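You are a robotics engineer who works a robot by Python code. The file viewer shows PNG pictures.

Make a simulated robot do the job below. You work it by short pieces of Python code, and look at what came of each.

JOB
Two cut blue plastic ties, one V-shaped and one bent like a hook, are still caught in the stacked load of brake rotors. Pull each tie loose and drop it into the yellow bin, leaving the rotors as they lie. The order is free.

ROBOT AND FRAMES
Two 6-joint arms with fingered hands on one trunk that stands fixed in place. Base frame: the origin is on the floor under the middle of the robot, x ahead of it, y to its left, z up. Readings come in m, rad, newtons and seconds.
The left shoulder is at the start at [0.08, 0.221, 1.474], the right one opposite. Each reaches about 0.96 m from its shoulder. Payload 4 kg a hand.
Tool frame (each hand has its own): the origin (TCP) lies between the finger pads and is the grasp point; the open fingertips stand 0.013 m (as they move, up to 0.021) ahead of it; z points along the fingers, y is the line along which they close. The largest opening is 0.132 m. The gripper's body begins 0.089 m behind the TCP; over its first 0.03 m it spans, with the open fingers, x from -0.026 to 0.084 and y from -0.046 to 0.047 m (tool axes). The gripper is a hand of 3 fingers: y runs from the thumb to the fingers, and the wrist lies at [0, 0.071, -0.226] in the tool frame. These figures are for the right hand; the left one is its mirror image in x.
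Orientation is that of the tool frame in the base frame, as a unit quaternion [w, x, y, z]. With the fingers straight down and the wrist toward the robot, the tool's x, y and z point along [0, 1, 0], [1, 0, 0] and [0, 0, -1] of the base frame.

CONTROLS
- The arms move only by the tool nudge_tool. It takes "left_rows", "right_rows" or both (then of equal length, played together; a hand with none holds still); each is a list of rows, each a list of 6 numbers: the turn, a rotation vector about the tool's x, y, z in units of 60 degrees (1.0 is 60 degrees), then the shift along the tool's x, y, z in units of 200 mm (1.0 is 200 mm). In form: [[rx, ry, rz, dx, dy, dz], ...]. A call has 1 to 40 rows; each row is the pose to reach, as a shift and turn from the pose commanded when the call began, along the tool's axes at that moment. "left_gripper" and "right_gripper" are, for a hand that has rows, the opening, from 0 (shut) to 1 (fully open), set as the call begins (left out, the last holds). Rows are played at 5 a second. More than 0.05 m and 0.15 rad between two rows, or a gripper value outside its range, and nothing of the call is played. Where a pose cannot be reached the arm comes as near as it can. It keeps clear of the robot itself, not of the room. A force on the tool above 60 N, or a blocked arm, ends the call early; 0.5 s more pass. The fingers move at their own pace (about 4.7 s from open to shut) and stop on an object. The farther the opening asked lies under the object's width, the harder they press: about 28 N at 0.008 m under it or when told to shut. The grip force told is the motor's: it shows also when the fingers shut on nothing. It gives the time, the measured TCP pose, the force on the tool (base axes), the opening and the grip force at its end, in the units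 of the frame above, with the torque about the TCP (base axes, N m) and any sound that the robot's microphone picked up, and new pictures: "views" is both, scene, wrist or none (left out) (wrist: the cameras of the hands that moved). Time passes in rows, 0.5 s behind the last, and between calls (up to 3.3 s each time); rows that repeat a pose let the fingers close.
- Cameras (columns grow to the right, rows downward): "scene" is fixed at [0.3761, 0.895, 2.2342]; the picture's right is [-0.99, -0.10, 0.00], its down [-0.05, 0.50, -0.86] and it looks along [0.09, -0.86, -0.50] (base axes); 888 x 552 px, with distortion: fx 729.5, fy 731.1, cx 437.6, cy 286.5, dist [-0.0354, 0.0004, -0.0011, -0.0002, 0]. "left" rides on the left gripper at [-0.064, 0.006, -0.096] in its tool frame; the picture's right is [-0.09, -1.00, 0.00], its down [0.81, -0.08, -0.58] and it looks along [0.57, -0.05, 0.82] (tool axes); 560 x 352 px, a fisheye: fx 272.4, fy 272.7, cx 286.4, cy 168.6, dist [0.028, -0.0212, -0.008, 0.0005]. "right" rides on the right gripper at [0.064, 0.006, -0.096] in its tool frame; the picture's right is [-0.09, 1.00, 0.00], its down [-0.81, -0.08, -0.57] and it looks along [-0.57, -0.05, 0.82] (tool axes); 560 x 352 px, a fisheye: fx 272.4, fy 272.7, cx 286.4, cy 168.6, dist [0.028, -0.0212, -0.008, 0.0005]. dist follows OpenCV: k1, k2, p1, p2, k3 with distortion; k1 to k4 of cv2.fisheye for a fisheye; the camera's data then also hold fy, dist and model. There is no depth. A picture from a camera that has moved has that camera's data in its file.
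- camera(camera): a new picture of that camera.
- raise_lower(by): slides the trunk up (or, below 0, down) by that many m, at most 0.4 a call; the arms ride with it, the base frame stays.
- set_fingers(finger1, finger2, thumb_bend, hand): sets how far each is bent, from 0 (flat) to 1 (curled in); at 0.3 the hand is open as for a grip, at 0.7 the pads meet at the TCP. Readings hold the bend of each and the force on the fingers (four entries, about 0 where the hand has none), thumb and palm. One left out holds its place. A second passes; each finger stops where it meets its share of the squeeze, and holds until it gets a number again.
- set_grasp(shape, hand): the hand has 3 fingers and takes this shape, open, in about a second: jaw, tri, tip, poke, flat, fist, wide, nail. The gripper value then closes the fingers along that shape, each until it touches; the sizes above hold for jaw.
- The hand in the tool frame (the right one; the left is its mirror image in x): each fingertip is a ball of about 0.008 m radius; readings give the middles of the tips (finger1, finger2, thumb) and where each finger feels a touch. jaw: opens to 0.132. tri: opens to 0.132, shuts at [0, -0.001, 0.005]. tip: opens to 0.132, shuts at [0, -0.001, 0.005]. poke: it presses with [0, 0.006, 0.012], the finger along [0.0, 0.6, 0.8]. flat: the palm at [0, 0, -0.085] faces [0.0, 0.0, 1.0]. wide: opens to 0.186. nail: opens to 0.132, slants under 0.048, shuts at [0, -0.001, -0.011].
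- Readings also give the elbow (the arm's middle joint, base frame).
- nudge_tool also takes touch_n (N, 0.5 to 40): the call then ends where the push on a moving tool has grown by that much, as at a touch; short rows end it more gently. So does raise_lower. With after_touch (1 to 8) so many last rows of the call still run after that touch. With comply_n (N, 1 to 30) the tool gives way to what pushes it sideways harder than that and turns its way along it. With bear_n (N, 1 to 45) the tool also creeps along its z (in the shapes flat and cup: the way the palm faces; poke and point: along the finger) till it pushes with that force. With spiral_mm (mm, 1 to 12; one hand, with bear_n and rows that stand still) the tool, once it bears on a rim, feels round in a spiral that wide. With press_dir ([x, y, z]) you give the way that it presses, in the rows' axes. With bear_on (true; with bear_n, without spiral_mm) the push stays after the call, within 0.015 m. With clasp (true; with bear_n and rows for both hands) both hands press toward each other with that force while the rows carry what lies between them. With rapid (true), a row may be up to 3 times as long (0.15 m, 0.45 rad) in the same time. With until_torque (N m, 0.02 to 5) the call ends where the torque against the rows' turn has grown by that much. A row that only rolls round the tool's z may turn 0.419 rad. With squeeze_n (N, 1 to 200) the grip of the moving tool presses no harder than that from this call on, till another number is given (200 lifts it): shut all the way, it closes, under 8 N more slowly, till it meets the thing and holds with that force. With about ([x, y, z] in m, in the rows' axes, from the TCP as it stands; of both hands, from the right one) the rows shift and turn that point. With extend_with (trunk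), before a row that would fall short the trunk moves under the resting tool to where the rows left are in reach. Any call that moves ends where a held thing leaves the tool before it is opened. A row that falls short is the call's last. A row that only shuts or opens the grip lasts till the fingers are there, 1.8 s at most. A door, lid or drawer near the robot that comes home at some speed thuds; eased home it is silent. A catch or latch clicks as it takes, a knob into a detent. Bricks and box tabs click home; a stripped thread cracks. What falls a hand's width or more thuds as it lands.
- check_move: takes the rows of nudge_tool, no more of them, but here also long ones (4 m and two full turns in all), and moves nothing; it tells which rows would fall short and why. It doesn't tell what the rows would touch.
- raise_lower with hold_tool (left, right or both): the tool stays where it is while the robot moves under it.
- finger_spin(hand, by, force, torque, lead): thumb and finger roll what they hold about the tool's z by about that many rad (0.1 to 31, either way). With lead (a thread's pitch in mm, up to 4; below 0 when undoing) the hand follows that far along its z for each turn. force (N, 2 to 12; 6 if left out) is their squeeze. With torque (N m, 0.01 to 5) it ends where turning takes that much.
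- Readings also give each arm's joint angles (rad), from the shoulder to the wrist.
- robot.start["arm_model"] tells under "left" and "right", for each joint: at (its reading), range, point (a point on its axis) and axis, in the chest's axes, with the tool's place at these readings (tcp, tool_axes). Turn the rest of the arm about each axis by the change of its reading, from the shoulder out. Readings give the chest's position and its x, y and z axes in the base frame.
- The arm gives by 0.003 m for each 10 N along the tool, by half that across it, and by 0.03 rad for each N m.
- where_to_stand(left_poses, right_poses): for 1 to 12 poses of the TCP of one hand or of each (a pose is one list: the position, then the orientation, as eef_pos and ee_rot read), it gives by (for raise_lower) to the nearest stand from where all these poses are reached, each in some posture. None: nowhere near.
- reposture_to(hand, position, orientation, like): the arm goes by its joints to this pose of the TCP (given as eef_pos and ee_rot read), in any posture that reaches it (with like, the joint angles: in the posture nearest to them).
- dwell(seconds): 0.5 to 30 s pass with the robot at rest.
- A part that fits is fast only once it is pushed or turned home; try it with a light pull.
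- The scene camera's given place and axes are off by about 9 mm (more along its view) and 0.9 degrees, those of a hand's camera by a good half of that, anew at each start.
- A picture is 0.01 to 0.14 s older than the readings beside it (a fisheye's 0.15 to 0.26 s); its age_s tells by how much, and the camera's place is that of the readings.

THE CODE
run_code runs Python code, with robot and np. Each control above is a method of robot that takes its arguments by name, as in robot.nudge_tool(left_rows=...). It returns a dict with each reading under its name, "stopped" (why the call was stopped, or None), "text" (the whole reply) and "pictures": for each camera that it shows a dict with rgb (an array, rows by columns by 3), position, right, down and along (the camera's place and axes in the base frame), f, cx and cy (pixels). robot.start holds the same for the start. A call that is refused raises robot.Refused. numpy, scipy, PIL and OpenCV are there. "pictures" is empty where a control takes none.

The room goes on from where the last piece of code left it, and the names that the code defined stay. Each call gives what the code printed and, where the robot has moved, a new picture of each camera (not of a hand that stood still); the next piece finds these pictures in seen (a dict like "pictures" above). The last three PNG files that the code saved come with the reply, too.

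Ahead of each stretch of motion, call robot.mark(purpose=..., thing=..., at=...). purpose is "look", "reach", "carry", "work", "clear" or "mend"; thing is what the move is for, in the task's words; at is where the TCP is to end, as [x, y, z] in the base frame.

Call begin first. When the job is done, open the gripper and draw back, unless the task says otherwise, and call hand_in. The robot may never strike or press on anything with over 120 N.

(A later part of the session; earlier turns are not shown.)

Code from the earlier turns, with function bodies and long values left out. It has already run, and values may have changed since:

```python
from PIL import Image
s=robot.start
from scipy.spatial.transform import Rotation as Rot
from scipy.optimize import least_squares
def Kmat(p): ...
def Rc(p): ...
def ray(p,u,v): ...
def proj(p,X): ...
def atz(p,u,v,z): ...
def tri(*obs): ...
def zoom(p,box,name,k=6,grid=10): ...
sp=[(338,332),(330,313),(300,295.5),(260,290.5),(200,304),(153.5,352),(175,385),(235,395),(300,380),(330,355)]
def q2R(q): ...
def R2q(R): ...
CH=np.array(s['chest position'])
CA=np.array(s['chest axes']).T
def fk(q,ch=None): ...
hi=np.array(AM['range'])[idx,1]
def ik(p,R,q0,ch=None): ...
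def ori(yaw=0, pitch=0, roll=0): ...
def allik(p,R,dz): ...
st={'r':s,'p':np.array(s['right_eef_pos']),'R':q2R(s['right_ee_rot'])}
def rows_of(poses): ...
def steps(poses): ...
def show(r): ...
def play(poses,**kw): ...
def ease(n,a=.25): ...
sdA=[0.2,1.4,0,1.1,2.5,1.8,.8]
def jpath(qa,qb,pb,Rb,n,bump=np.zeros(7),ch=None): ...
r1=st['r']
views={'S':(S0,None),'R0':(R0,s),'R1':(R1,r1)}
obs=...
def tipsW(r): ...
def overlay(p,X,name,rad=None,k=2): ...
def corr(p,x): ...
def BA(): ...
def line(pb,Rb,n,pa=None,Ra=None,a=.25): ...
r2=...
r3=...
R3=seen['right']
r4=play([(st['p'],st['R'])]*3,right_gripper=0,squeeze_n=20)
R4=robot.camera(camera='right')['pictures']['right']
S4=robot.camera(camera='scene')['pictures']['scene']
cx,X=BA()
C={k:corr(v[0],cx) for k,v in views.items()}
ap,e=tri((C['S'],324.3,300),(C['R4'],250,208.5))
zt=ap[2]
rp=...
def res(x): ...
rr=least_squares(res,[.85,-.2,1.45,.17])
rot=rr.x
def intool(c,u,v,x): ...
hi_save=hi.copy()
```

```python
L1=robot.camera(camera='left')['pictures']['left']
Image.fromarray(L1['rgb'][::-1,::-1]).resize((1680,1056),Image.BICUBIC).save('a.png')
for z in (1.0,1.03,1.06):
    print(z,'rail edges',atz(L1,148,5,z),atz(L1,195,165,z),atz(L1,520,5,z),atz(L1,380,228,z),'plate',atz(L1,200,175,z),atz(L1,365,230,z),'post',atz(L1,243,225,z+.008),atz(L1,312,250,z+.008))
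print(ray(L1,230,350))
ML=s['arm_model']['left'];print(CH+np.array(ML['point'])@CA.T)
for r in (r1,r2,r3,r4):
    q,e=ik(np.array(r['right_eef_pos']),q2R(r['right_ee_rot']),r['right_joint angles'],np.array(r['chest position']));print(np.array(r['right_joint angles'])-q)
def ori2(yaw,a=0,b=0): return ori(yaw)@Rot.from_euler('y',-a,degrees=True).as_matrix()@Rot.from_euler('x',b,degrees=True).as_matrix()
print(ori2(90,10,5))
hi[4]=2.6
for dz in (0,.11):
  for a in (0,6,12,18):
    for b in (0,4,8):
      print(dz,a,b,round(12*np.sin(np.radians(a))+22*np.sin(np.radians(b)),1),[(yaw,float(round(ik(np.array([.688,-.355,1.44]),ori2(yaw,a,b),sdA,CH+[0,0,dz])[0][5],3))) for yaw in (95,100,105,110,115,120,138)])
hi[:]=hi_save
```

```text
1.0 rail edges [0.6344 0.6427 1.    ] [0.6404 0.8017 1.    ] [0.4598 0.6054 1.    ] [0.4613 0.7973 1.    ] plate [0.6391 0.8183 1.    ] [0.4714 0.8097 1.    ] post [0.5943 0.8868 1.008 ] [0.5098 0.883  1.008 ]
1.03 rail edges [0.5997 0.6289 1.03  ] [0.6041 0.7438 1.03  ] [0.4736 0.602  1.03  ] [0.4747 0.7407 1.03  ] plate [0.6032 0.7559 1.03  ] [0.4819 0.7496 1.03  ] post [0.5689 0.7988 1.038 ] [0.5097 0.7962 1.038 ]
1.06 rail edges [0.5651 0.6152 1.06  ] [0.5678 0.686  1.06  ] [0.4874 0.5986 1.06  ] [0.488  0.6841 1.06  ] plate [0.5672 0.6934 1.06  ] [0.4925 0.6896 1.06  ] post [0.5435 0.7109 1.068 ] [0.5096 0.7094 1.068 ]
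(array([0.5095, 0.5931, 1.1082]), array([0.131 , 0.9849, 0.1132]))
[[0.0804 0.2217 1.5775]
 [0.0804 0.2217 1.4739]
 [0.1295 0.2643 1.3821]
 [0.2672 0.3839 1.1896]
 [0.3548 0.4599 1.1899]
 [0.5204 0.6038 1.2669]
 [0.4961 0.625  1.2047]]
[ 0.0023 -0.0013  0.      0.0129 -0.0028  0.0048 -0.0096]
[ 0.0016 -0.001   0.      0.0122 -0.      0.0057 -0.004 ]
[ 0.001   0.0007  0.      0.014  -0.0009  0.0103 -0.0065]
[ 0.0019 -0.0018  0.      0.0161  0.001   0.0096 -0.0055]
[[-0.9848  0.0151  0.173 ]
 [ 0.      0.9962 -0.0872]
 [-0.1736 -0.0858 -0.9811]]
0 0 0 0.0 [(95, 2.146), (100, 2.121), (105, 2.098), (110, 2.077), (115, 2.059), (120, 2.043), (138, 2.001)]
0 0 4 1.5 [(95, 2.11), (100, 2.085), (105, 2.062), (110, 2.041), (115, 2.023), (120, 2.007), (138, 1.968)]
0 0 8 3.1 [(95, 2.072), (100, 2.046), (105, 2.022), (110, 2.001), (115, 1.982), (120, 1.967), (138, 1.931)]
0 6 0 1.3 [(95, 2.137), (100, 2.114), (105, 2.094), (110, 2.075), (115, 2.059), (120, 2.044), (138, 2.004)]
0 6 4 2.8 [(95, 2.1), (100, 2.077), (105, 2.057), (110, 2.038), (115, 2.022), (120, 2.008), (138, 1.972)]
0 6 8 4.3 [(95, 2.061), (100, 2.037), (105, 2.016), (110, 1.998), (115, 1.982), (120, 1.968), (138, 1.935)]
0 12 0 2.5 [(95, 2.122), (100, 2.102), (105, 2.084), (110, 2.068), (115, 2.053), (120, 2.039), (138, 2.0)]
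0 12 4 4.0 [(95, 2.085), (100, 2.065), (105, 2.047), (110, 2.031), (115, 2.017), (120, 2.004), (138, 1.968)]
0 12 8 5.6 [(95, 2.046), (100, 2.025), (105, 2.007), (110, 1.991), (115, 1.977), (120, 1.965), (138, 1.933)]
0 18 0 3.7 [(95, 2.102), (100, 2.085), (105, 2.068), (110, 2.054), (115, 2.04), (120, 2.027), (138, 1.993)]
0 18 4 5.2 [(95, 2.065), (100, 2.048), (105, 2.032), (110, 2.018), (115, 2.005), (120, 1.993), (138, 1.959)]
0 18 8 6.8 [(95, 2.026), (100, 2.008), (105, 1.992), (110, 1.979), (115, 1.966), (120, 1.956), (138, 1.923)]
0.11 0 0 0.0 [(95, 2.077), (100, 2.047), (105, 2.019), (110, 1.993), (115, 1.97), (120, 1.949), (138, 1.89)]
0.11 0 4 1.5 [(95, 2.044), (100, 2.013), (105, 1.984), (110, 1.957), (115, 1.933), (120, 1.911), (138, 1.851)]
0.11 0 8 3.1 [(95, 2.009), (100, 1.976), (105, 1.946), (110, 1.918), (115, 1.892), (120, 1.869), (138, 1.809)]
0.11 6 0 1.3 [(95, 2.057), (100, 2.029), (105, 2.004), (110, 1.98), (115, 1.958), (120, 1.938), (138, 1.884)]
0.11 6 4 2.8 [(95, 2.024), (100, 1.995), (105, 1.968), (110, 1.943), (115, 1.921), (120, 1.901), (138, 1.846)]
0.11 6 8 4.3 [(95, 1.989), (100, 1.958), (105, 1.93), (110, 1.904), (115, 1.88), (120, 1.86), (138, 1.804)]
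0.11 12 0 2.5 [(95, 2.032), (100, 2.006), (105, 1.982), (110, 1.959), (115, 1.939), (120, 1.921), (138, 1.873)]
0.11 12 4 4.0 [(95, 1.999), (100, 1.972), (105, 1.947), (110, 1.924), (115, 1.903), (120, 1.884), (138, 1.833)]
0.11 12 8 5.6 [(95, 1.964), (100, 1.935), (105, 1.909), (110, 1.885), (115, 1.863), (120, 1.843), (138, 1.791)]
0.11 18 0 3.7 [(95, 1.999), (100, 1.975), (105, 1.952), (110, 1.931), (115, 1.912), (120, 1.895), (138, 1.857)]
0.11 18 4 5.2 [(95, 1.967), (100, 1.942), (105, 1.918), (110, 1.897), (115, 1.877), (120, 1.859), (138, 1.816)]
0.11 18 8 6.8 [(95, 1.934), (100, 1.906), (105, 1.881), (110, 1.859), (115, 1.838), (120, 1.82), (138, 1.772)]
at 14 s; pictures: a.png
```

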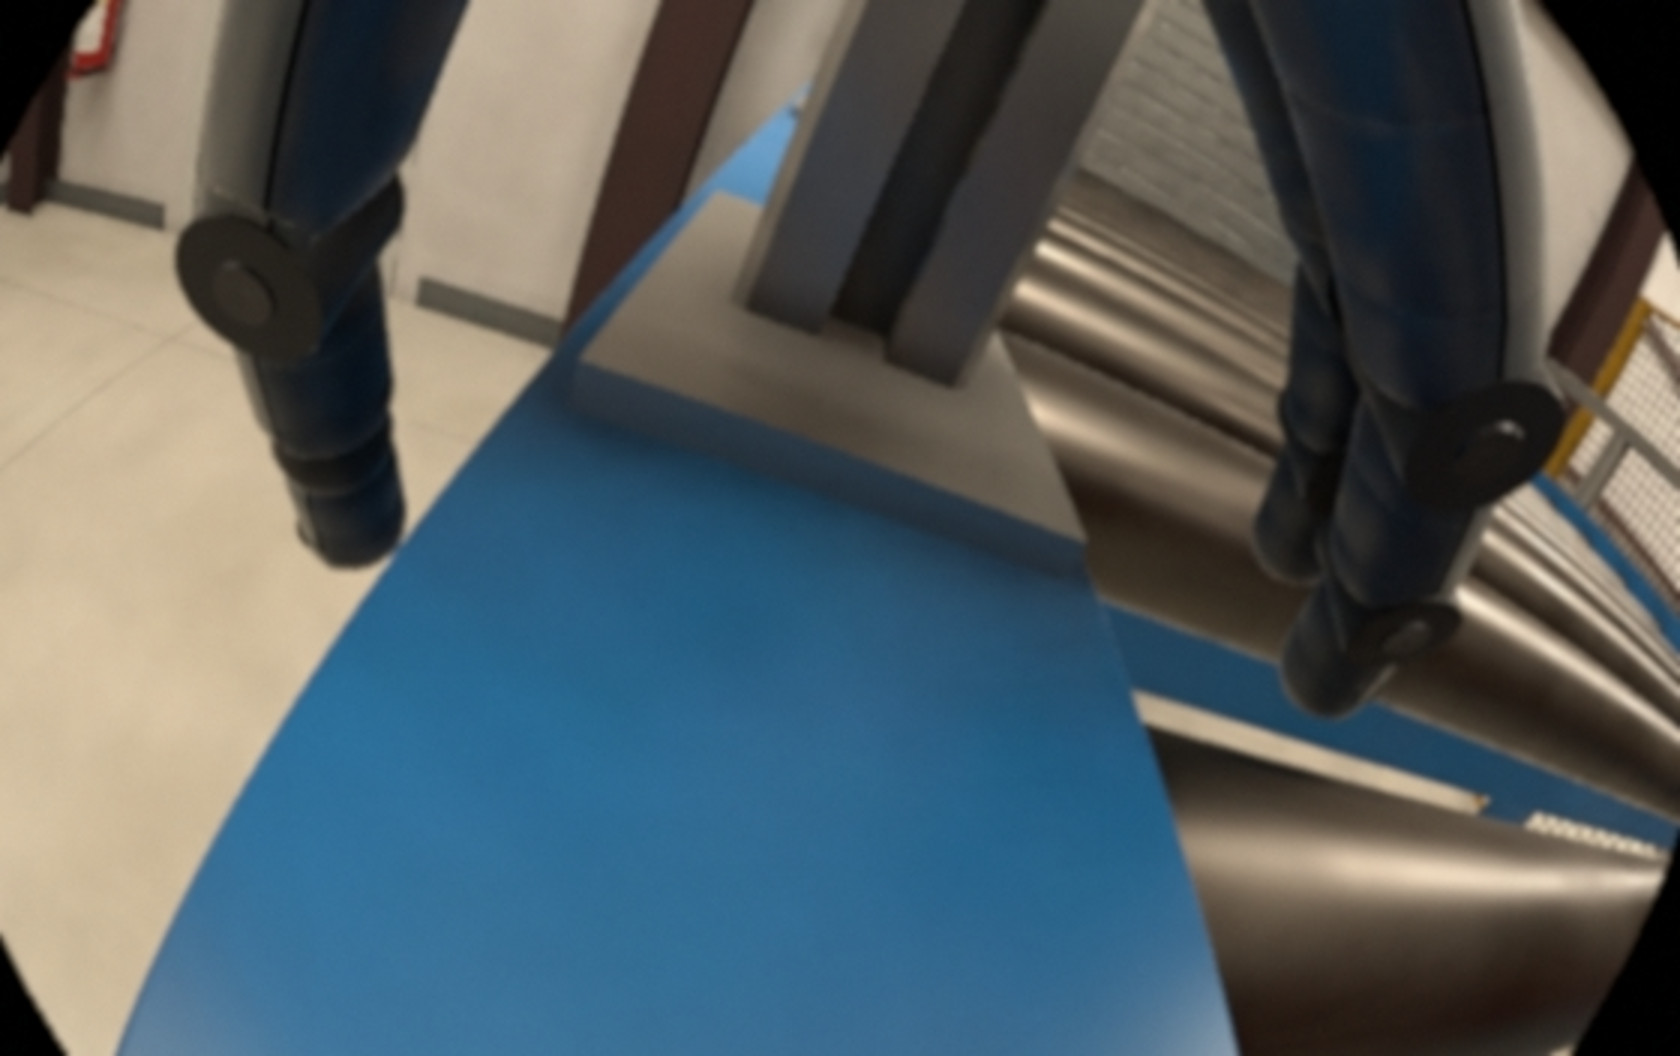

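```python
def hand_spheres(w):
    out=[]
    def chain(name,pts,rad):
        for i in range(len(pts)-1):
            for t in np.linspace(0,1,5)[:-1]:
                out.append((name,np.array(pts[i])*(1-t)+np.array(pts[i+1])*t,rad[i]*(1-t)+rad[i+1]*t))
    for nm,x in (('f1',.012),('f2',-.012)):
        chain(nm,[(x,.0078+w/2,.005),(x,.023+.44*w,-.017),(x,.038+.26*w,-.047),(x,.028,-.095)],[.0083,.0105,.0125,.014])
    chain('th',[(0,-.0097-w/2,.004),(0,-.019-.49*w,-.018),(0,-.041-.28*w,-.046),(0,-.028,-.095)],[.0086,.0105,.0125,.014])
    out+= [('body',np.array([0,0,-.13]),.05),('cam',np.array([.066,.006,-.108]),.022),('cam',np.array([.04,.006,-.108]),.02)]
    return out
def dbox(P,c,R,h):
    q=np.abs((P-c)@R)-h;return np.linalg.norm(np.maximum(q,0),axis=1)+np.minimum(q.max(1),0)
def legbox(a,b,zt):
    a=np.array(a[:2]);b=np.array(b[:2]);d=b-a;L=np.linalg.norm(d);d/=L
    return np.r_[(a+b)/2,zt-.0083],np.array([[d[0],d[1],0],[-d[1],d[0],0],[0,0,1]]).T,np.array([L/2,.0015,.0083])
legs={'short':legbox([.7288,-.3696],[.6665,-.3465],zt),'long':legbox([.7313,-.3667],[.6955,-.2999],zt)}
def clear(p,R,w):
    H=hand_spheres(w);P=np.array([h[1] for h in H])@R.T+p;rad=np.array([h[2] for h in H]);I=np.eye(3)
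    D={k:dbox(P,*v) for k,v in legs.items()}
    D['rib']=dbox(P,np.array([.78,-.386,1.433]),I,np.array([.1,.004,.008]))
    D['post']=dbox(P,np.array([.646,-.386,1.459]),I,np.array([.018,.012,.033]))
    D['wall']=np.minimum(dbox(P,np.array([.627,-.4,1.46]),I,np.array([.009,1,.04])),dbox(P,np.array([.63,-.4,1.43]),I,np.array([.018,1,.025])))
    D['floor']=P[:,2]-(zt-.0167)
    q=np.c_[np.linalg.norm(P[:,:2]-rot[:2],axis=1)-rot[3],P[:,2]-rot[2]];D['rotor']=np.linalg.norm(np.maximum(q,0),axis=1)+np.minimum(q.max(1),0)
    return {k:(round(float((v-rad).min()*1000),1),H[int((v-rad).argmin())][0]) for k,v in D.items()}
A0=np.array([.7288,-.3696]);ds=legs['short'][1][:2,0]
for yaw,a,b in ((103,8,6),(100,6,8),(97,10,8),(108,4,4)):
  R=ori2(yaw,a,b);best=[]
  for w in (.018,.022,.026):
    for x in np.arange(.676,.70,.002):
      for y in np.arange(-.36,-.34,.001):
        p=np.array([x,y,1.4455]);c=clear(p,R,w)
        sB=((p+R@[.012,.0078+w/2,.005])[:2]-A0)@ds
        best.append((min([v[0] for k,v in c.items() if k!='floor']+[(.069-sB)*1000]),w,round(x,4),round(y,4),round(sB,4),c))
  best.sort(key=lambda t:-t[0]);print(yaw,a,b,best[0])
```

```text
103 8 6 (2.9, 0.022, np.float64(0.686), np.float64(-0.35), np.float64(0.0661), {'short': (2.9, 'f1'), 'long': (4.2, 'f2'), 'rib': (3.3, 'th'), 'post': (12.4, 'th'), 'wall': (6.5, 'f1'), 'floor': (1.2, 'f1'), 'rotor': (11.0, 'f2')})
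100 6 8 (2.9, 0.022, np.float64(0.686), np.float64(-0.35), np.float64(0.0656), {'short': (3.5, 'f1'), 'long': (2.9, 'f2'), 'rib': (3.2, 'th'), 'post': (11.7, 'th'), 'wall': (8.5, 'f1'), 'floor': (1.0, 'f1'), 'rotor': (8.4, 'f2')})
97 10 8 (3.0, 0.018, np.float64(0.684), np.float64(-0.349), np.float64(0.0659), {'short': (3.0, 'th'), 'long': (4.3, 'f2'), 'rib': (5.8, 'th'), 'post': (4.0, 'th'), 'wall': (7.1, 'f1'), 'floor': (0.5, 'f1'), 'rotor': (10.0, 'f2')})
108 4 4 (1.9, 0.026, np.float64(0.688), np.float64(-0.35), np.float64(0.0668), {'short': (3.2, 'f1'), 'long': (3.8, 'f2'), 'rib': (1.9, 'th'), 'post': (21.6, 'th'), 'wall': (6.7, 'f1'), 'floor': (2.5, 'f1'), 'rotor': (10.7, 'f2')})
at 14 s; pictures: none, as the robot has not moved
```

```python
robot.mark(purpose='mend',thing='V-shaped blue tie',at=list(r4['right_eef_pos']))
r5=robot.raise_lower(by=0.11,hold_tool='both');show(r5)
print(r5['left_eef_pos'],r5['left_elbow'],r5['left_finger forces'],r5['trunk travel left (down, up)'])
st['p'],st['R']=np.array(r5['right_eef_pos']),q2R(r5['right_ee_rot'])
RG=ori2(101,8,6);pG=np.array([.686,-.35,1.4455]);pre=pG+[0,0,.026]
path=line(pre,RG,16);print(steps(path))
print(robot.check_move(right_rows=rows_of(path))['text'])
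for p,R in path[1::2]: print(clear(p,R,.021))
```

```text
stopped: None
  t 16.7
  right_eef_pos [0.7115, -0.3899, 1.4795]
  right_ee_rot [0.246, 0.686, -0.63, 0.268]
  right_ft_force [-0.4, -0.4, 0.5]
  right_finger_gap 0.0
  right_grip_force 3.1
  right_finger forces [0.0, 0.1, 0.1, 0.1, 0.1, 0.0]
  right_fingertips [[0.0126, 0.0028, 0.0044], [-0.0124, 0.0032, 0.0054], [0.0002, -0.006, 0.0037]]
  right_joint angles [0.045, 0.916, 0.0, 1.635, 2.697, 1.644, -0.663]
  right_elbow [0.3986, -0.236, 1.3825]
  chest position [0.005, 0.0024, 1.5836]
  left_ft_force [0.4, 0.1, 0.0]
[0.5328, 0.6863, 1.0422] [0.263, 0.3799, 1.294] [0.0, 0.1, 0.1, 0.0, 0.0, 0.1] [-0.836, 0.004]
(np.float64(0.004001961324706259), 0.13675178131792942)
every row is in reach
right fingertips at the last pose, as now bent (base frame): [[0.675, -0.35, 1.466], [0.698, -0.345, 1.469], [0.688, -0.356, 1.471]]
{'short': (24.7, 'f2'), 'long': (31.2, 'th'), 'rib': (17.7, 'f2'), 'post': (3.3, 'f2'), 'wall': (17.0, 'f2'), 'floor': (31.2, 'f2'), 'rotor': (39.9, 'th')}
{'short': (18.0, 'f2'), 'long': (30.6, 'th'), 'rib': (17.1, 'f2'), 'post': (-0.6, 'f1'), 'wall': (18.3, 'f2'), 'floor': (29.4, 'f2'), 'rotor': (42.6, 'th')}
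{'short': (11.9, 'f2'), 'long': (29.2, 'f2'), 'rib': (21.4, 'f2'), 'post': (-0.8, 'f1'), 'wall': (15.6, 'f1'), 'floor': (27.9, 'f2'), 'rotor': (42.3, 'f2')}
{'short': (10.7, 'f2'), 'long': (24.4, 'f2'), 'rib': (23.8, 'f1'), 'post': (4.3, 'f1'), 'wall': (13.2, 'f1'), 'floor': (27.3, 'f2'), 'rotor': (34.5, 'f2')}
{'short': (13.6, 'f2'), 'long': (20.5, 'f2'), 'rib': (25.3, 'th'), 'post': (10.7, 'f1'), 'wall': (12.3, 'f1'), 'floor': (27.7, 'f2'), 'rotor': (28.0, 'f2')}
{'short': (12.2, 'f1'), 'long': (18.1, 'f2'), 'rib': (23.6, 'th'), 'post': (21.0, 'f1'), 'wall': (12.5, 'f1'), 'floor': (28.9, 'f2'), 'rotor': (22.8, 'f2')}
{'short': (12.8, 'f1'), 'long': (17.5, 'f2'), 'rib': (22.6, 'th'), 'post': (17.0, 'th'), 'wall': (13.2, 'f1'), 'floor': (27.6, 'f1'), 'rotor': (20.0, 'f2')}
{'short': (13.8, 'f1'), 'long': (17.5, 'f2'), 'rib': (22.4, 'th'), 'post': (13.8, 'th'), 'wall': (13.5, 'f1'), 'floor': (27.3, 'f1'), 'rotor': (19.3, 'f2')}
at 17 s; pictures: scene, right
```

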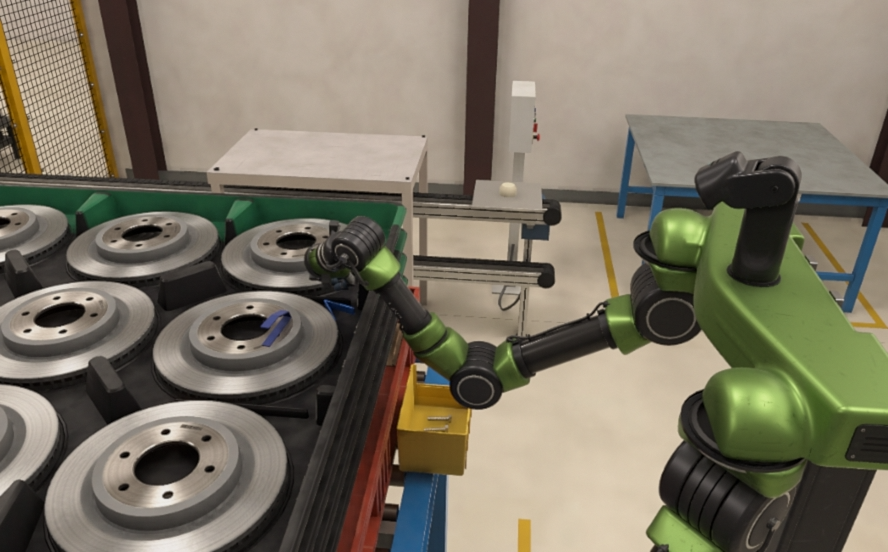

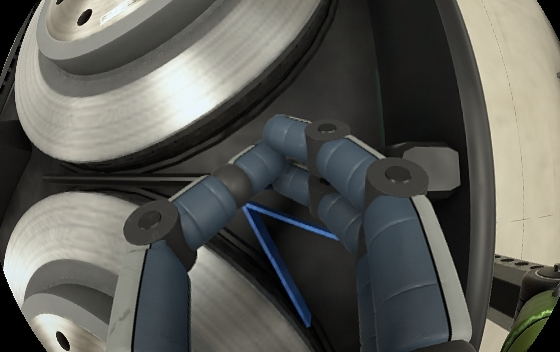

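```python
path=[(p+np.array([.012,.004,.012])*np.sin(np.pi*t**.7),R) for (p,R),t in zip(line(pre,RG,16),np.clip(ease(16),0,1))]
print([min(clear(p,R,.021).values()) for p,R in path])
c=robot.check_move(right_rows=rows_of(path));print(c['text'])
if 'every row is in reach' in c['text']:
    robot.mark(purpose='mend',thing='V-shaped blue tie',at=pre.tolist())
    r6=play(path,right_gripper=0.021/.132)
    R6=robot.camera(camera='right')['pictures']['right'];zoom(R6,(170,40,400,260),'a.png',5)
```

```text
[(3.3, 'f2'), (7.2, 'f2'), (11.6, 'f1'), (12.1, 'f1'), (12.2, 'f1'), (12.8, 'f1'), (13.8, 'f1'), (15.4, 'f1'), (16.9, 'f1'), (18.1, 'f1'), (19.8, 'f1'), (16.9, 'f1'), (15.0, 'f1'), (14.1, 'f1'), (13.7, 'f1'), (13.5, 'f1')]
every row is in reach
right fingertips at the last pose, as now bent (base frame): [[0.675, -0.35, 1.466], [0.698, -0.345, 1.469], [0.688, -0.356, 1.471]]
stopped: None
  t 20.3
  right_eef_pos [0.6859, -0.3507, 1.4743]
  right_ee_rot [0.073, -0.093, 0.992, -0.045]
  right_ft_force [0.1, 0.6, 0.7]
  right_finger_gap 0.0205
  right_grip_force 0.0
  right_finger forces [0.0, 0.1, 0.1, 0.0, 0.0, 0.0]
  right_fingertips [[0.0117, 0.0176, 0.0041], [-0.0119, 0.0178, 0.0053], [0.0008, -0.0188, 0.0037]]
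  right_joint angles [0.079, 1.025, 0.0, 1.553, 2.313, 2.012, 0.766]
  right_elbow [0.4188, -0.2478, 1.4225]
  chest position [0.0051, 0.0023, 1.5835]
  left_ft_force [0.1, -0.5, 0.2]
  right joints allow a turn about the tool's z of [0.0, -0.873]
  err [-0.0001 -0.0007  0.0028] [0.0002 0.0028 0.0022]
at 20 s; pictures: scene, right, a.png
```

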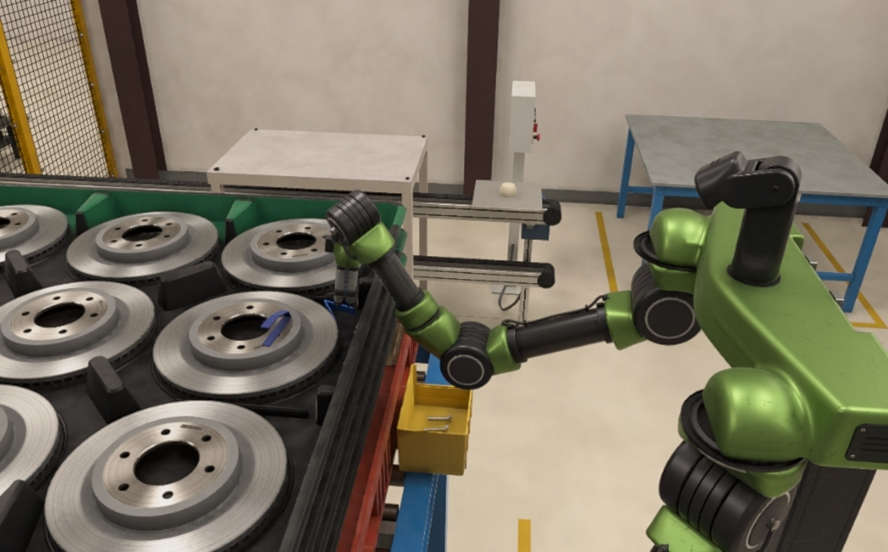

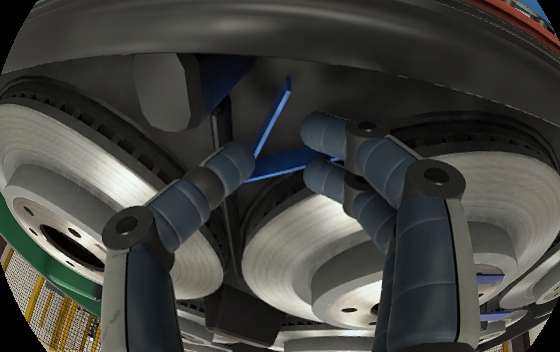

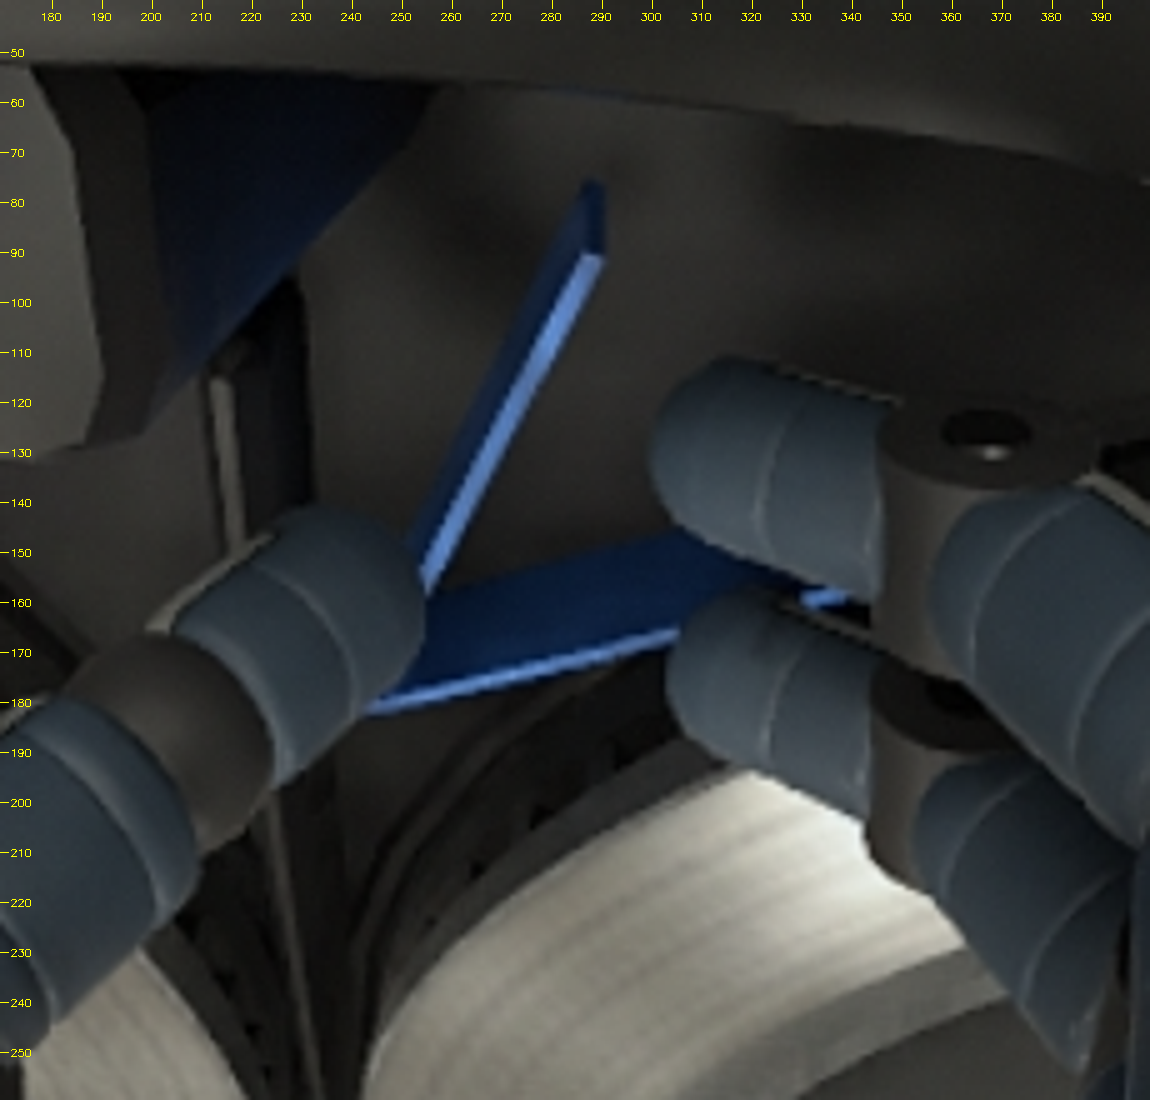

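```python
views['R6']=(R6,r6);C['R6']=corr(R6,cx)
print('end top',tri((C['R6'],288.3,91),(C['S'],353.5,307.7)),atz(C['R6'],288.3,91,zt),'bottom',atz(C['R6'],288.3,76,zt-.0167))
for z in (zt-.003,zt,zt+.003):
    a=atz(C['R6'],288.3,91,z);b=atz(C['R6'],255.5,155,z);l1=atz(C['R6'],245,181,z);l2=atz(C['R6'],305,166.3,z)
    s1=atz(C['R4'],252,206,z);s2=atz(C['R4'],340,238,z);m1=atz(C['R4'],247.5,211,z);m2=atz(C['R4'],309,325.5,z)
    dl=lambda p,u,v: round(float(np.cross(v-u,p-u)[2]/np.linalg.norm(v-u)*1000),1)
    print(z,a,b,dl(a,s1,s2),dl(b,s1,s2),dl(l1,m1,m2),dl(l2,m1,m2))
print('rib',atz(C['R6'],231.5,130,zt-.0167),atz(C['R6'],230,96,zt-.0167),'post foot',atz(C['R6'],256,60,zt-.0167),atz(C['R6'],251,69,zt-.0167))
print(tipsW(r6),proj(C['R6'],tipsW(r6)))
R=q2R(r6['right_ee_rot']);print(R.T@(R6['position']-r6['right_eef_pos']))
```

```text
end top (array([ 0.6675, -0.3485,  1.4427]), [0.0004, 0.0004]) [ 0.6672 -0.3485  1.4441] bottom [ 0.6671 -0.3499  1.4274]
1.4411351731137074 [ 0.6687 -0.3486  1.4411] [ 0.7125 -0.3638  1.4411] 0.3 0.2 -1.6 -1.7
1.4441351731137073 [ 0.6672 -0.3485  1.4441] [ 0.7098 -0.3633  1.4441] 0.5 0.4 0.4 0.3
1.4471351731137072 [ 0.6656 -0.3484  1.4471] [ 0.7071 -0.3628  1.4471] 0.7 0.6 2.4 2.3
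rib [ 0.7067 -0.3813  1.4274] [ 0.6829 -0.3814  1.4274] post foot [ 0.6599 -0.3671  1.4274] [ 0.6652 -0.3696  1.4274]
[[ 0.672  -0.336   1.4669]
 [ 0.6951 -0.3314  1.4689]
 [ 0.689  -0.3695  1.4725]] [[312.6557 130.6124]
 [314.8365 174.6106]
 [231.4323 159.9906]]
[ 0.0636  0.0078 -0.0957]
at 20 s; pictures: none, as the robot has not moved
```

```python
st['p'],st['R']=np.array(r6['right_eef_pos']),q2R(r6['right_ee_rot'])
pG=st['p']+[.0018,-.0008,-.0305]
path=line(pG,st['R'],7)
c=robot.check_move(right_rows=rows_of(path));print(c['text'])
robot.mark(purpose='mend',thing='V-shaped blue tie',at=pG.tolist())
r7=play(path,touch_n=3)
R7=robot.camera(camera='right')['pictures']['right'];zoom(R7,(170,60,400,280),'a.png',5);print(tipsW(r7))
```

```text
every row is in reach
right fingertips at the last pose, as now bent (base frame): [[0.674, -0.336, 1.434], [0.697, -0.331, 1.437], [0.692, -0.37, 1.44]]
stopped: stopped in row 7 (right hand): the force on the tool changed by as much as was asked; the commanded pose now lies on the row's line, as far along as the tool got
  t 22.9
  right_eef_pos [0.6879, -0.3512, 1.4451]
  right_ee_rot [0.073, -0.094, 0.992, -0.046]
  right_ft_force [-0.3, -0.6, 3.6]
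  right_finger_gap 0.0198
  right_grip_force 0.1
  right_finger forces [3.7, 0.1, 0.0, 0.1, 0.1, 0.0]
  right_fingertips [[0.0117, 0.0176, 0.0041], [-0.0119, 0.0178, 0.0053], [0.0008, -0.0188, 0.0037]]
  right_joint angles [0.08, 0.969, 0.0, 1.564, 2.328, 1.981, 0.801]
  right_elbow [0.4068, -0.2456, 1.4011]
  chest position [0.0046, 0.0026, 1.5836]
  left_ft_force [-0.4, -0.2, 0.6]
  right_touch [[0.0157, 0.0173, 0.0134], None, None]
  right joints allow a turn about the tool's z of [0.0, -0.873]
  stopped in row 7 (right hand) the force on the tool changed by as much as was asked; the commanded pose now lies on the row's line, as far along as the tool got
  err [0.0002 0.0003 0.0013] [-0.0021 -0.0001  0.0018]
[[ 0.674  -0.3366  1.4376]
 [ 0.6971 -0.3319  1.4396]
 [ 0.6911 -0.37    1.4433]]
at 23 s; pictures: scene, right, a.png
```

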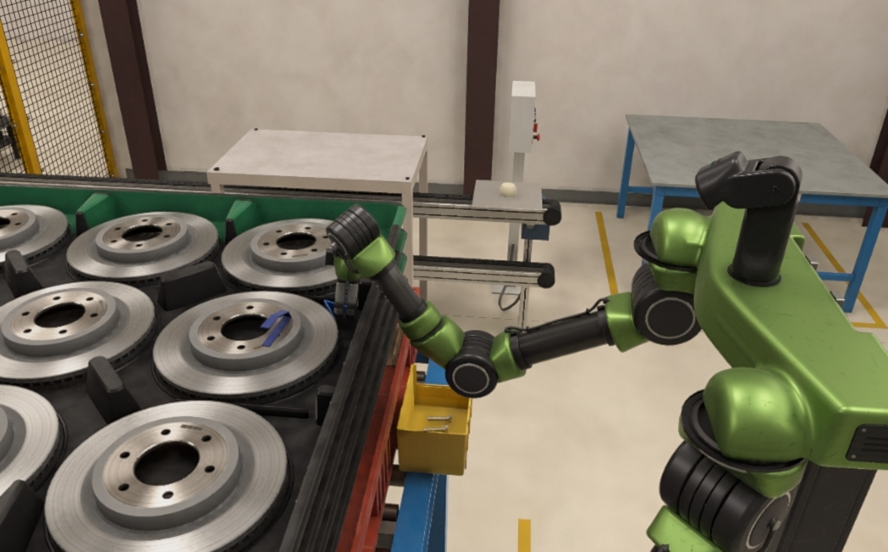

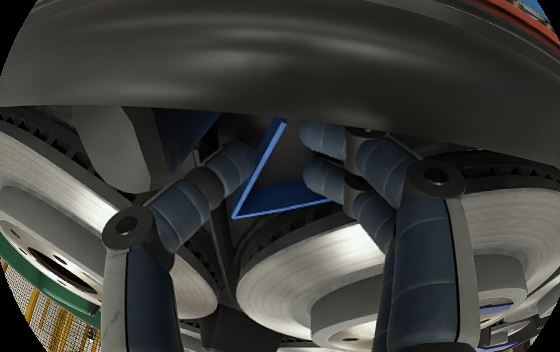

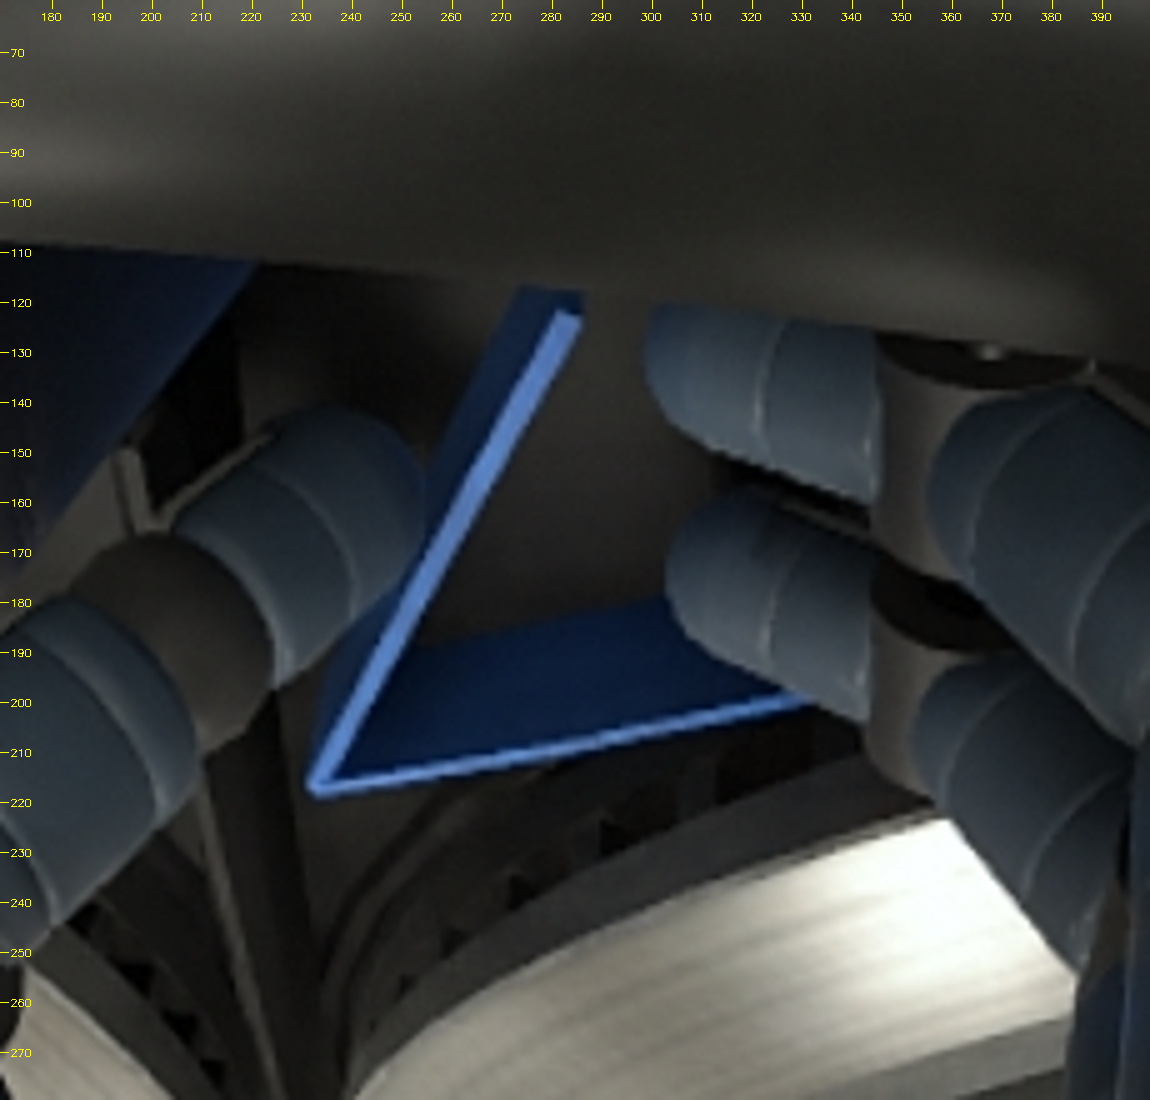

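```python
robot.mark(purpose='mend',thing='V-shaped blue tie',at=st['p'].tolist())
r8=play([(st['p'],st['R'])]*3,right_gripper=0,squeeze_n=6)
R8=robot.camera(camera='right')['pictures']['right'];zoom(R8,(170,60,400,280),'a.png',5);print(tipsW(r8))
```

```text
stopped: None
  t 24.6
  right_eef_pos [0.6888, -0.3519, 1.4434]
  right_ee_rot [0.072, -0.093, 0.992, -0.046]
  right_ft_force [0.2, -0.4, 0.5]
  right_finger_gap 0.0
  right_grip_force 5.5
  right_finger forces [4.7, 2.8, 0.0, 0.1, 6.5, 0.0]
  right_fingertips [[0.0118, 0.0081, 0.0053], [-0.012, 0.0075, 0.0051], [-0.0003, -0.0066, 0.0042]]
  right_joint angles [0.08, 0.967, 0.0, 1.567, 2.328, 1.983, 0.801]
  right_elbow [0.4091, -0.2476, 1.399]
  chest position [0.0048, 0.0025, 1.5835]
  left_ft_force [0.8, -1.2, -0.1]
  left_mean force [0.12, 0.09, 0.03]
  right_mean force [0.01, 0.31, 2.06]
  right_touch [[0.0128, 0.0031, 0.0078], [-0.0107, 0.0017, 0.006], [-0.0001, 0.0, 0.0034]]
  right joints allow a turn about the tool's z of [0.0, -0.873]
  err [ 0.0009 -0.0007 -0.0017] [-0.      0.0019 -0.0021]
[[ 0.6767 -0.3466  1.4357]
 [ 0.6999 -0.3427  1.4392]
 [ 0.6909 -0.3586  1.44  ]]
at 25 s; pictures: scene, right, a.png
```

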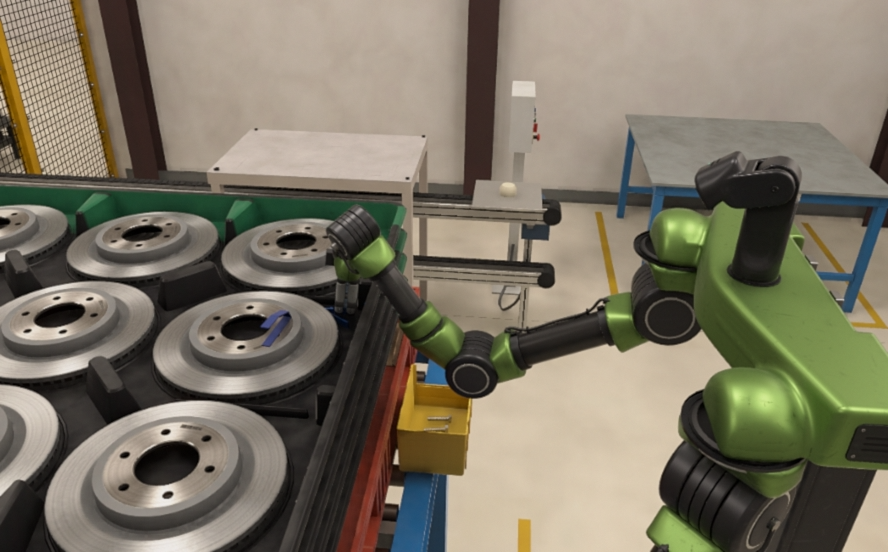

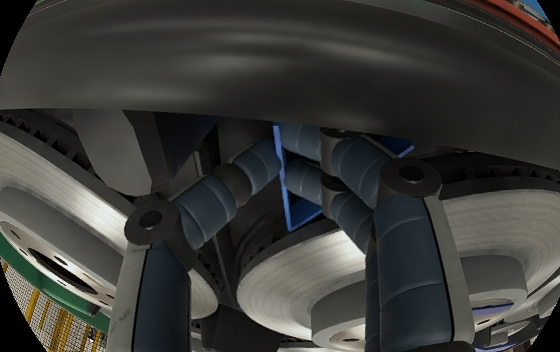

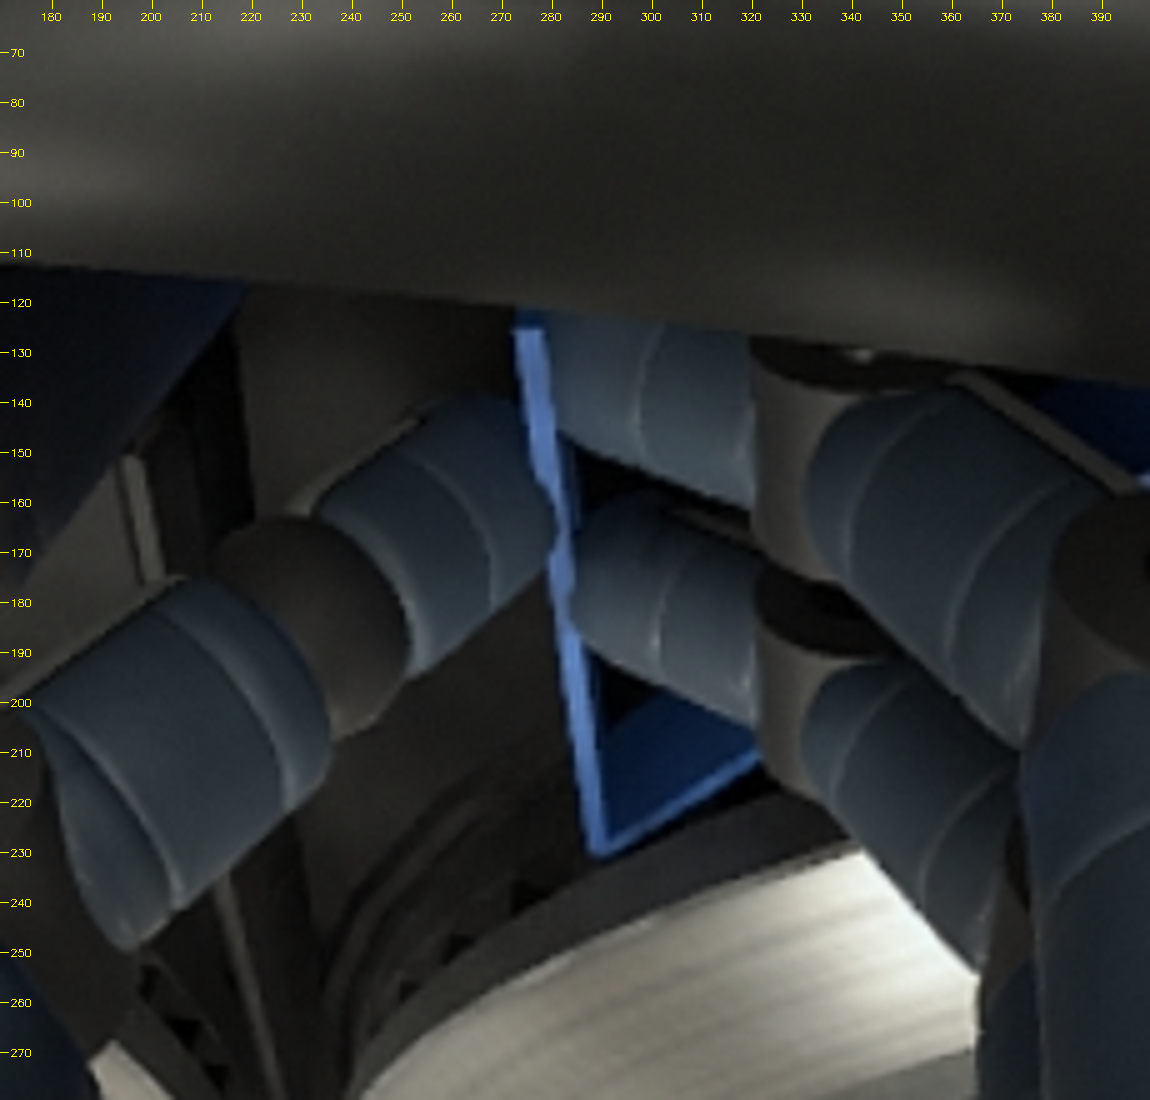

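```python
CH2=np.array(r8['chest position'])
print('bin',[atz(C['S'],*q,1.192) for q in [(398,429),(467,434),(413.5,365),(471.5,369)]])
hi[4]=2.6;hi[2]=3
for p in ([.66,-.36,1.545],[.58,-.375,1.545],[.525,-.39,1.48],[.485,-.405,1.175]):
  for o in ((101,8,25),(110,10,30),(110,20,25),(120,15,30),(120,10,40),(110,15,35),(110,25,35)):
    print(p,o,ik(np.array(p),ori2(*o),sdA,CH2)[0].round(2))
hi[:]=hi_save
```

```text
bin [array([ 0.5691, -0.2761,  1.192 ]), array([ 0.4226, -0.2772,  1.192 ]), array([ 0.566 , -0.5044,  1.192 ]), array([ 0.4275, -0.5046,  1.192 ])]
[0.66, -0.36, 1.545] (101, 8, 25) [-0.02  1.04  0.    1.65  1.97  1.86  0.61]
[0.66, -0.36, 1.545] (110, 10, 30) [-0.03  0.96  0.    1.79  2.05  1.75  0.55]
[0.66, -0.36, 1.545] (110, 20, 25) [0.02 0.95 0.   1.88 2.19 1.81 0.66]
[0.66, -0.36, 1.545] (120, 15, 30) [0.02 0.91 0.   1.93 2.27 1.72 0.52]
[0.66, -0.36, 1.545] (120, 10, 40) [-0.05  0.85  0.    1.94  2.11  1.56  0.49]
[0.66, -0.36, 1.545] (110, 15, 35) [-0.05  0.9   0.    1.86  2.01  1.67  0.63]
[0.66, -0.36, 1.545] (110, 25, 35) [-0.03  0.85  0.    1.95  2.05  1.66  0.76]
[0.58, -0.375, 1.545] (101, 8, 25) [0.01 0.95 0.   1.95 1.93 1.93 0.4 ]
[0.58, -0.375, 1.545] (110, 10, 30) [0.   0.88 0.   2.08 2.04 1.83 0.36]
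[0.58, -0.375, 1.545] (110, 20, 25) [0.07 0.88 0.   2.15 2.18 1.92 0.48]
[0.58, -0.375, 1.545] (120, 15, 30) [0.07 0.84 0.   2.2  2.28 1.84 0.36]
[0.58, -0.375, 1.545] (120, 10, 40) [-0.02  0.76  0.    2.21  2.13  1.66  0.32]
[0.58, -0.375, 1.545] (110, 15, 35) [-0.02  0.82  0.    2.14  2.01  1.75  0.44]
[0.58, -0.375, 1.545] (110, 25, 35) [0.   0.78 0.   2.22 2.06 1.74 0.58]
[0.525, -0.39, 1.48] (101, 8, 25) [0.05 0.72 0.   2.19 1.96 1.93 0.38]
[0.525, -0.39, 1.48] (110, 10, 30) [0.05 0.65 0.   2.3  2.08 1.83 0.36]
[0.525, -0.39, 1.48] (110, 20, 25) [0.12 0.65 0.   2.37 2.24 1.91 0.48]
[0.525, -0.39, 1.48] (120, 15, 30) [0.13 0.61 0.   2.41 2.34 1.83 0.36]
[0.525, -0.39, 1.48] (120, 10, 40) [0.03 0.52 0.   2.42 2.17 1.63 0.34]
[0.525, -0.39, 1.48] (110, 15, 35) [0.02 0.59 0.   2.35 2.05 1.73 0.46]
[0.525, -0.39, 1.48] (110, 25, 35) [0.05 0.54 0.   2.42 2.11 1.72 0.61]
[0.485, -0.405, 1.175] (101, 8, 25) [ 0.1  -0.    0.    2.1   2.12  1.51  1.1 ]
[0.485, -0.405, 1.175] (110, 10, 30) [ 0.1  -0.1   0.    2.16  2.13  1.32  1.11]
[0.485, -0.405, 1.175] (110, 20, 25) [ 0.19 -0.15  0.    2.23  2.3   1.24  1.17]
[0.485, -0.405, 1.175] (120, 15, 30) [ 0.19 -0.19  0.    2.24  2.32  1.09  1.04]
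[0.485, -0.405, 1.175] (120, 10, 40) [ 0.08 -0.22  0.    2.17  2.01  1.07  1.2 ]
[0.485, -0.405, 1.175] (110, 15, 35) [ 0.07 -0.16  0.    2.15  2.02  1.25  1.28]
[0.485, -0.405, 1.175] (110, 25, 35) [ 0.11 -0.22  0.    2.19  2.04  1.17  1.46]
at 25 s; pictures: none, as the robot has not moved
```

```python
from scipy.interpolate import BSpline
def bpath(ctrl,n,a=.25,wrot=.15):
    # smooth path along a control polygon of (position, orientation), from the present pose
    R0_=st['R'];W=np.array([np.r_[st['p'],0,0,0]]+[np.r_[p,Rot.from_matrix(R0_.T@R).as_rotvec()] for p,R in ctrl])
    k=min(2,len(W)-1);t=np.r_[[0]*k,np.linspace(0,1,len(W)-k+1),[1]*k]
    u=np.linspace(0,1,800);Y=BSpline(t,W,k)(u)
    L=np.r_[0,np.cumsum(np.linalg.norm(np.diff(Y,axis=0)*[1,1,1,wrot,wrot,wrot],axis=1))]
    Z=BSpline(t,W,k)(np.interp(np.clip(ease(n,a),0,1)*L[-1],L,u))
    return [(z[:3],R0_@Rot.from_rotvec(z[3:]).as_matrix()) for z in Z]
st['p'],st['R']=np.array(r8['right_eef_pos']),q2R(r8['right_ee_rot'])
pB=np.array([.486,-.405,1.18])
path=bpath([([.693,-.351,1.485],ori2(102,8,12)),([.693,-.352,1.56],ori2(106,8,24)),([.59,-.375,1.56],ori2(108,8,26)),([.50,-.40,1.53],ori2(108,8,27)),([.486,-.405,1.35],ori2(108,7,20)),(pB,ori2(108,5,8))],30)
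print(steps(path))
q=np.array(r8['right_joint angles'])
tie=np.array([[-.052,0,.016],[.018,0,.016],[.008,.052,.016]])
for p,R in path:
    q,e=ik(p,R,q,CH2);T=tie@R.T+p;print(p,q.round(2),round(e,4),clear(p,R,0)['wall'],clear(p,R,0)['post'],dbox(T,np.array([.624,-.4,1.3]),np.eye(3),np.array([.014,1,.2])).min().round(3))
c=robot.check_move(right_rows=rows_of(path));print(c['text'])
```

```text
(np.float64(0.02894014179649409), 0.06515575451229423)
[ 0.689  -0.3519  1.4452] [0.08 0.98 0.   1.54 2.33 1.97 0.81] 0.0 (12.0, 'f1') (12.9, 'th') 0.036
[ 0.6895 -0.3518  1.4506] [0.07 0.98 0.   1.54 2.31 1.96 0.8 ] 0.0 (13.6, 'f1') (13.8, 'th') 0.037
[ 0.6903 -0.3516  1.4596] [0.07 1.   0.   1.54 2.29 1.96 0.79] 0.0 (15.8, 'f1') (15.2, 'th') 0.037
[ 0.6912 -0.3514  1.4722] [0.05 1.01 0.   1.54 2.26 1.95 0.77] 0.0 (17.9, 'f1') (17.9, 'th') 0.039
[ 0.6922 -0.3513  1.4884] [0.04 1.03 0.   1.54 2.22 1.93 0.75] 0.0 (23.6, 'f1') (22.3, 'th') 0.04
[ 0.6928 -0.3514  1.5081] [0.02 1.06 0.   1.54 2.17 1.91 0.71] 0.0 (30.7, 'f1') (23.7, 'f1') 0.041
[ 0.6922 -0.3518  1.5312] [0.   1.08 0.   1.55 2.12 1.87 0.67] 0.0 (41.0, 'f1') (34.2, 'f1') 0.04
[ 0.6776 -0.3553  1.5523] [-0.01  1.08  0.    1.62  2.07  1.85  0.6 ] 0.0 (44.0, 'f1') (46.8, 'f1') 0.03
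[ 0.651  -0.3614  1.5596] [-0.01  1.04  0.    1.73  2.05  1.86  0.51] 0.0 (42.0, 'f1') (51.7, 'f1') 0.023
[ 0.6228 -0.3678  1.5595] [0.   1.   0.   1.85 2.04 1.88 0.44] 0.0 (42.2, 'f1') (52.7, 'f1') 0.022
[ 0.5948 -0.3745  1.5567] [0.02 0.97 0.   1.95 2.04 1.9  0.37] 0.0 (43.8, 'f2') (54.9, 'f2') 0.035
[ 0.5673 -0.3815  1.5514] [0.03 0.93 0.   2.06 2.04 1.91 0.31] 0.0 (52.0, 'f2') (64.6, 'f2') 0.044
[ 0.5405 -0.3888  1.5433] [0.05 0.88 0.   2.15 2.04 1.93 0.25] 0.0 (68.0, 'f2') (80.6, 'f2') 0.04
[ 0.5185 -0.3949  1.5258] [0.07 0.82 0.   2.24 2.05 1.94 0.23] 0.0 (82.4, 'f2') (94.1, 'f2') 0.043
[ 0.505  -0.3988  1.5007] [0.09 0.75 0.   2.3  2.08 1.95 0.24] 0.0 (93.9, 'f2') (104.0, 'f2') 0.052
[ 0.4973 -0.4011  1.473 ] [0.11 0.67 0.   2.33 2.11 1.94 0.28] 0.0 (96.3, 'f2') (111.6, 'f2') 0.06
[ 0.4934 -0.4024  1.4445] [0.12 0.59 0.   2.35 2.15 1.92 0.33] 0.0 (99.6, 'f2') (115.6, 'f2') 0.064
[ 0.4913 -0.4031  1.4158] [0.14 0.51 0.   2.36 2.18 1.9  0.39] 0.0 (101.8, 'f2') (118.8, 'f2') 0.066
[ 0.4898 -0.4036  1.3871] [0.15 0.44 0.   2.36 2.22 1.88 0.45] 0.0 (105.9, 'f2') (118.0, 'body') 0.068
[ 0.4886 -0.4041  1.3584] [0.16 0.38 0.   2.35 2.27 1.85 0.51] 0.0 (102.8, 'body') (116.9, 'body') 0.069
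[ 0.4877 -0.4044  1.3298] [0.18 0.32 0.   2.33 2.31 1.82 0.57] 0.0 (100.1, 'body') (116.1, 'body') 0.07
[ 0.4871 -0.4046  1.3012] [0.19 0.26 0.   2.3  2.35 1.79 0.62] 0.0 (99.2, 'body') (115.2, 'body') 0.071
[ 0.4866 -0.4048  1.2731] [0.21 0.21 0.   2.27 2.39 1.75 0.67] 0.0 (98.1, 'body') (116.2, 'body') 0.071
[ 0.4863 -0.4049  1.2484] [0.22 0.18 0.   2.24 2.42 1.72 0.71] 0.0 (99.8, 'body') (120.6, 'body') 0.072
[ 0.4861 -0.4049  1.2275] [0.23 0.15 0.   2.21 2.45 1.69 0.74] 0.0 (104.0, 'body') (126.6, 'body') 0.072
[ 0.4861 -0.405   1.2104] [0.24 0.13 0.   2.18 2.47 1.66 0.76] 0.0 (109.2, 'body') (133.0, 'body') 0.072
[ 0.486  -0.405   1.1971] [0.25 0.11 0.   2.16 2.49 1.64 0.78] 0.0 (114.3, 'body') (138.8, 'body') 0.073
[ 0.486  -0.405   1.1876] [0.26 0.1  0.   2.14 2.5  1.63 0.79] 0.0 (118.5, 'body') (143.4, 'body') 0.073
[ 0.486  -0.405   1.1819] [0.26 0.1  0.   2.13 2.5  1.62 0.8 ] 0.0 (121.1, 'body') (146.3, 'body') 0.073
[ 0.486 -0.405  1.18 ] [0.26 0.1  0.   2.13 2.51 1.62 0.8 ] 0.0 (122.0, 'body') (147.3, 'body') 0.073
every row is in reach
right fingertips at the last pose, as now bent (base frame): [[0.474, -0.399, 1.172], [0.496, -0.391, 1.174], [0.489, -0.409, 1.176]]
at 25 s; pictures: scene
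```

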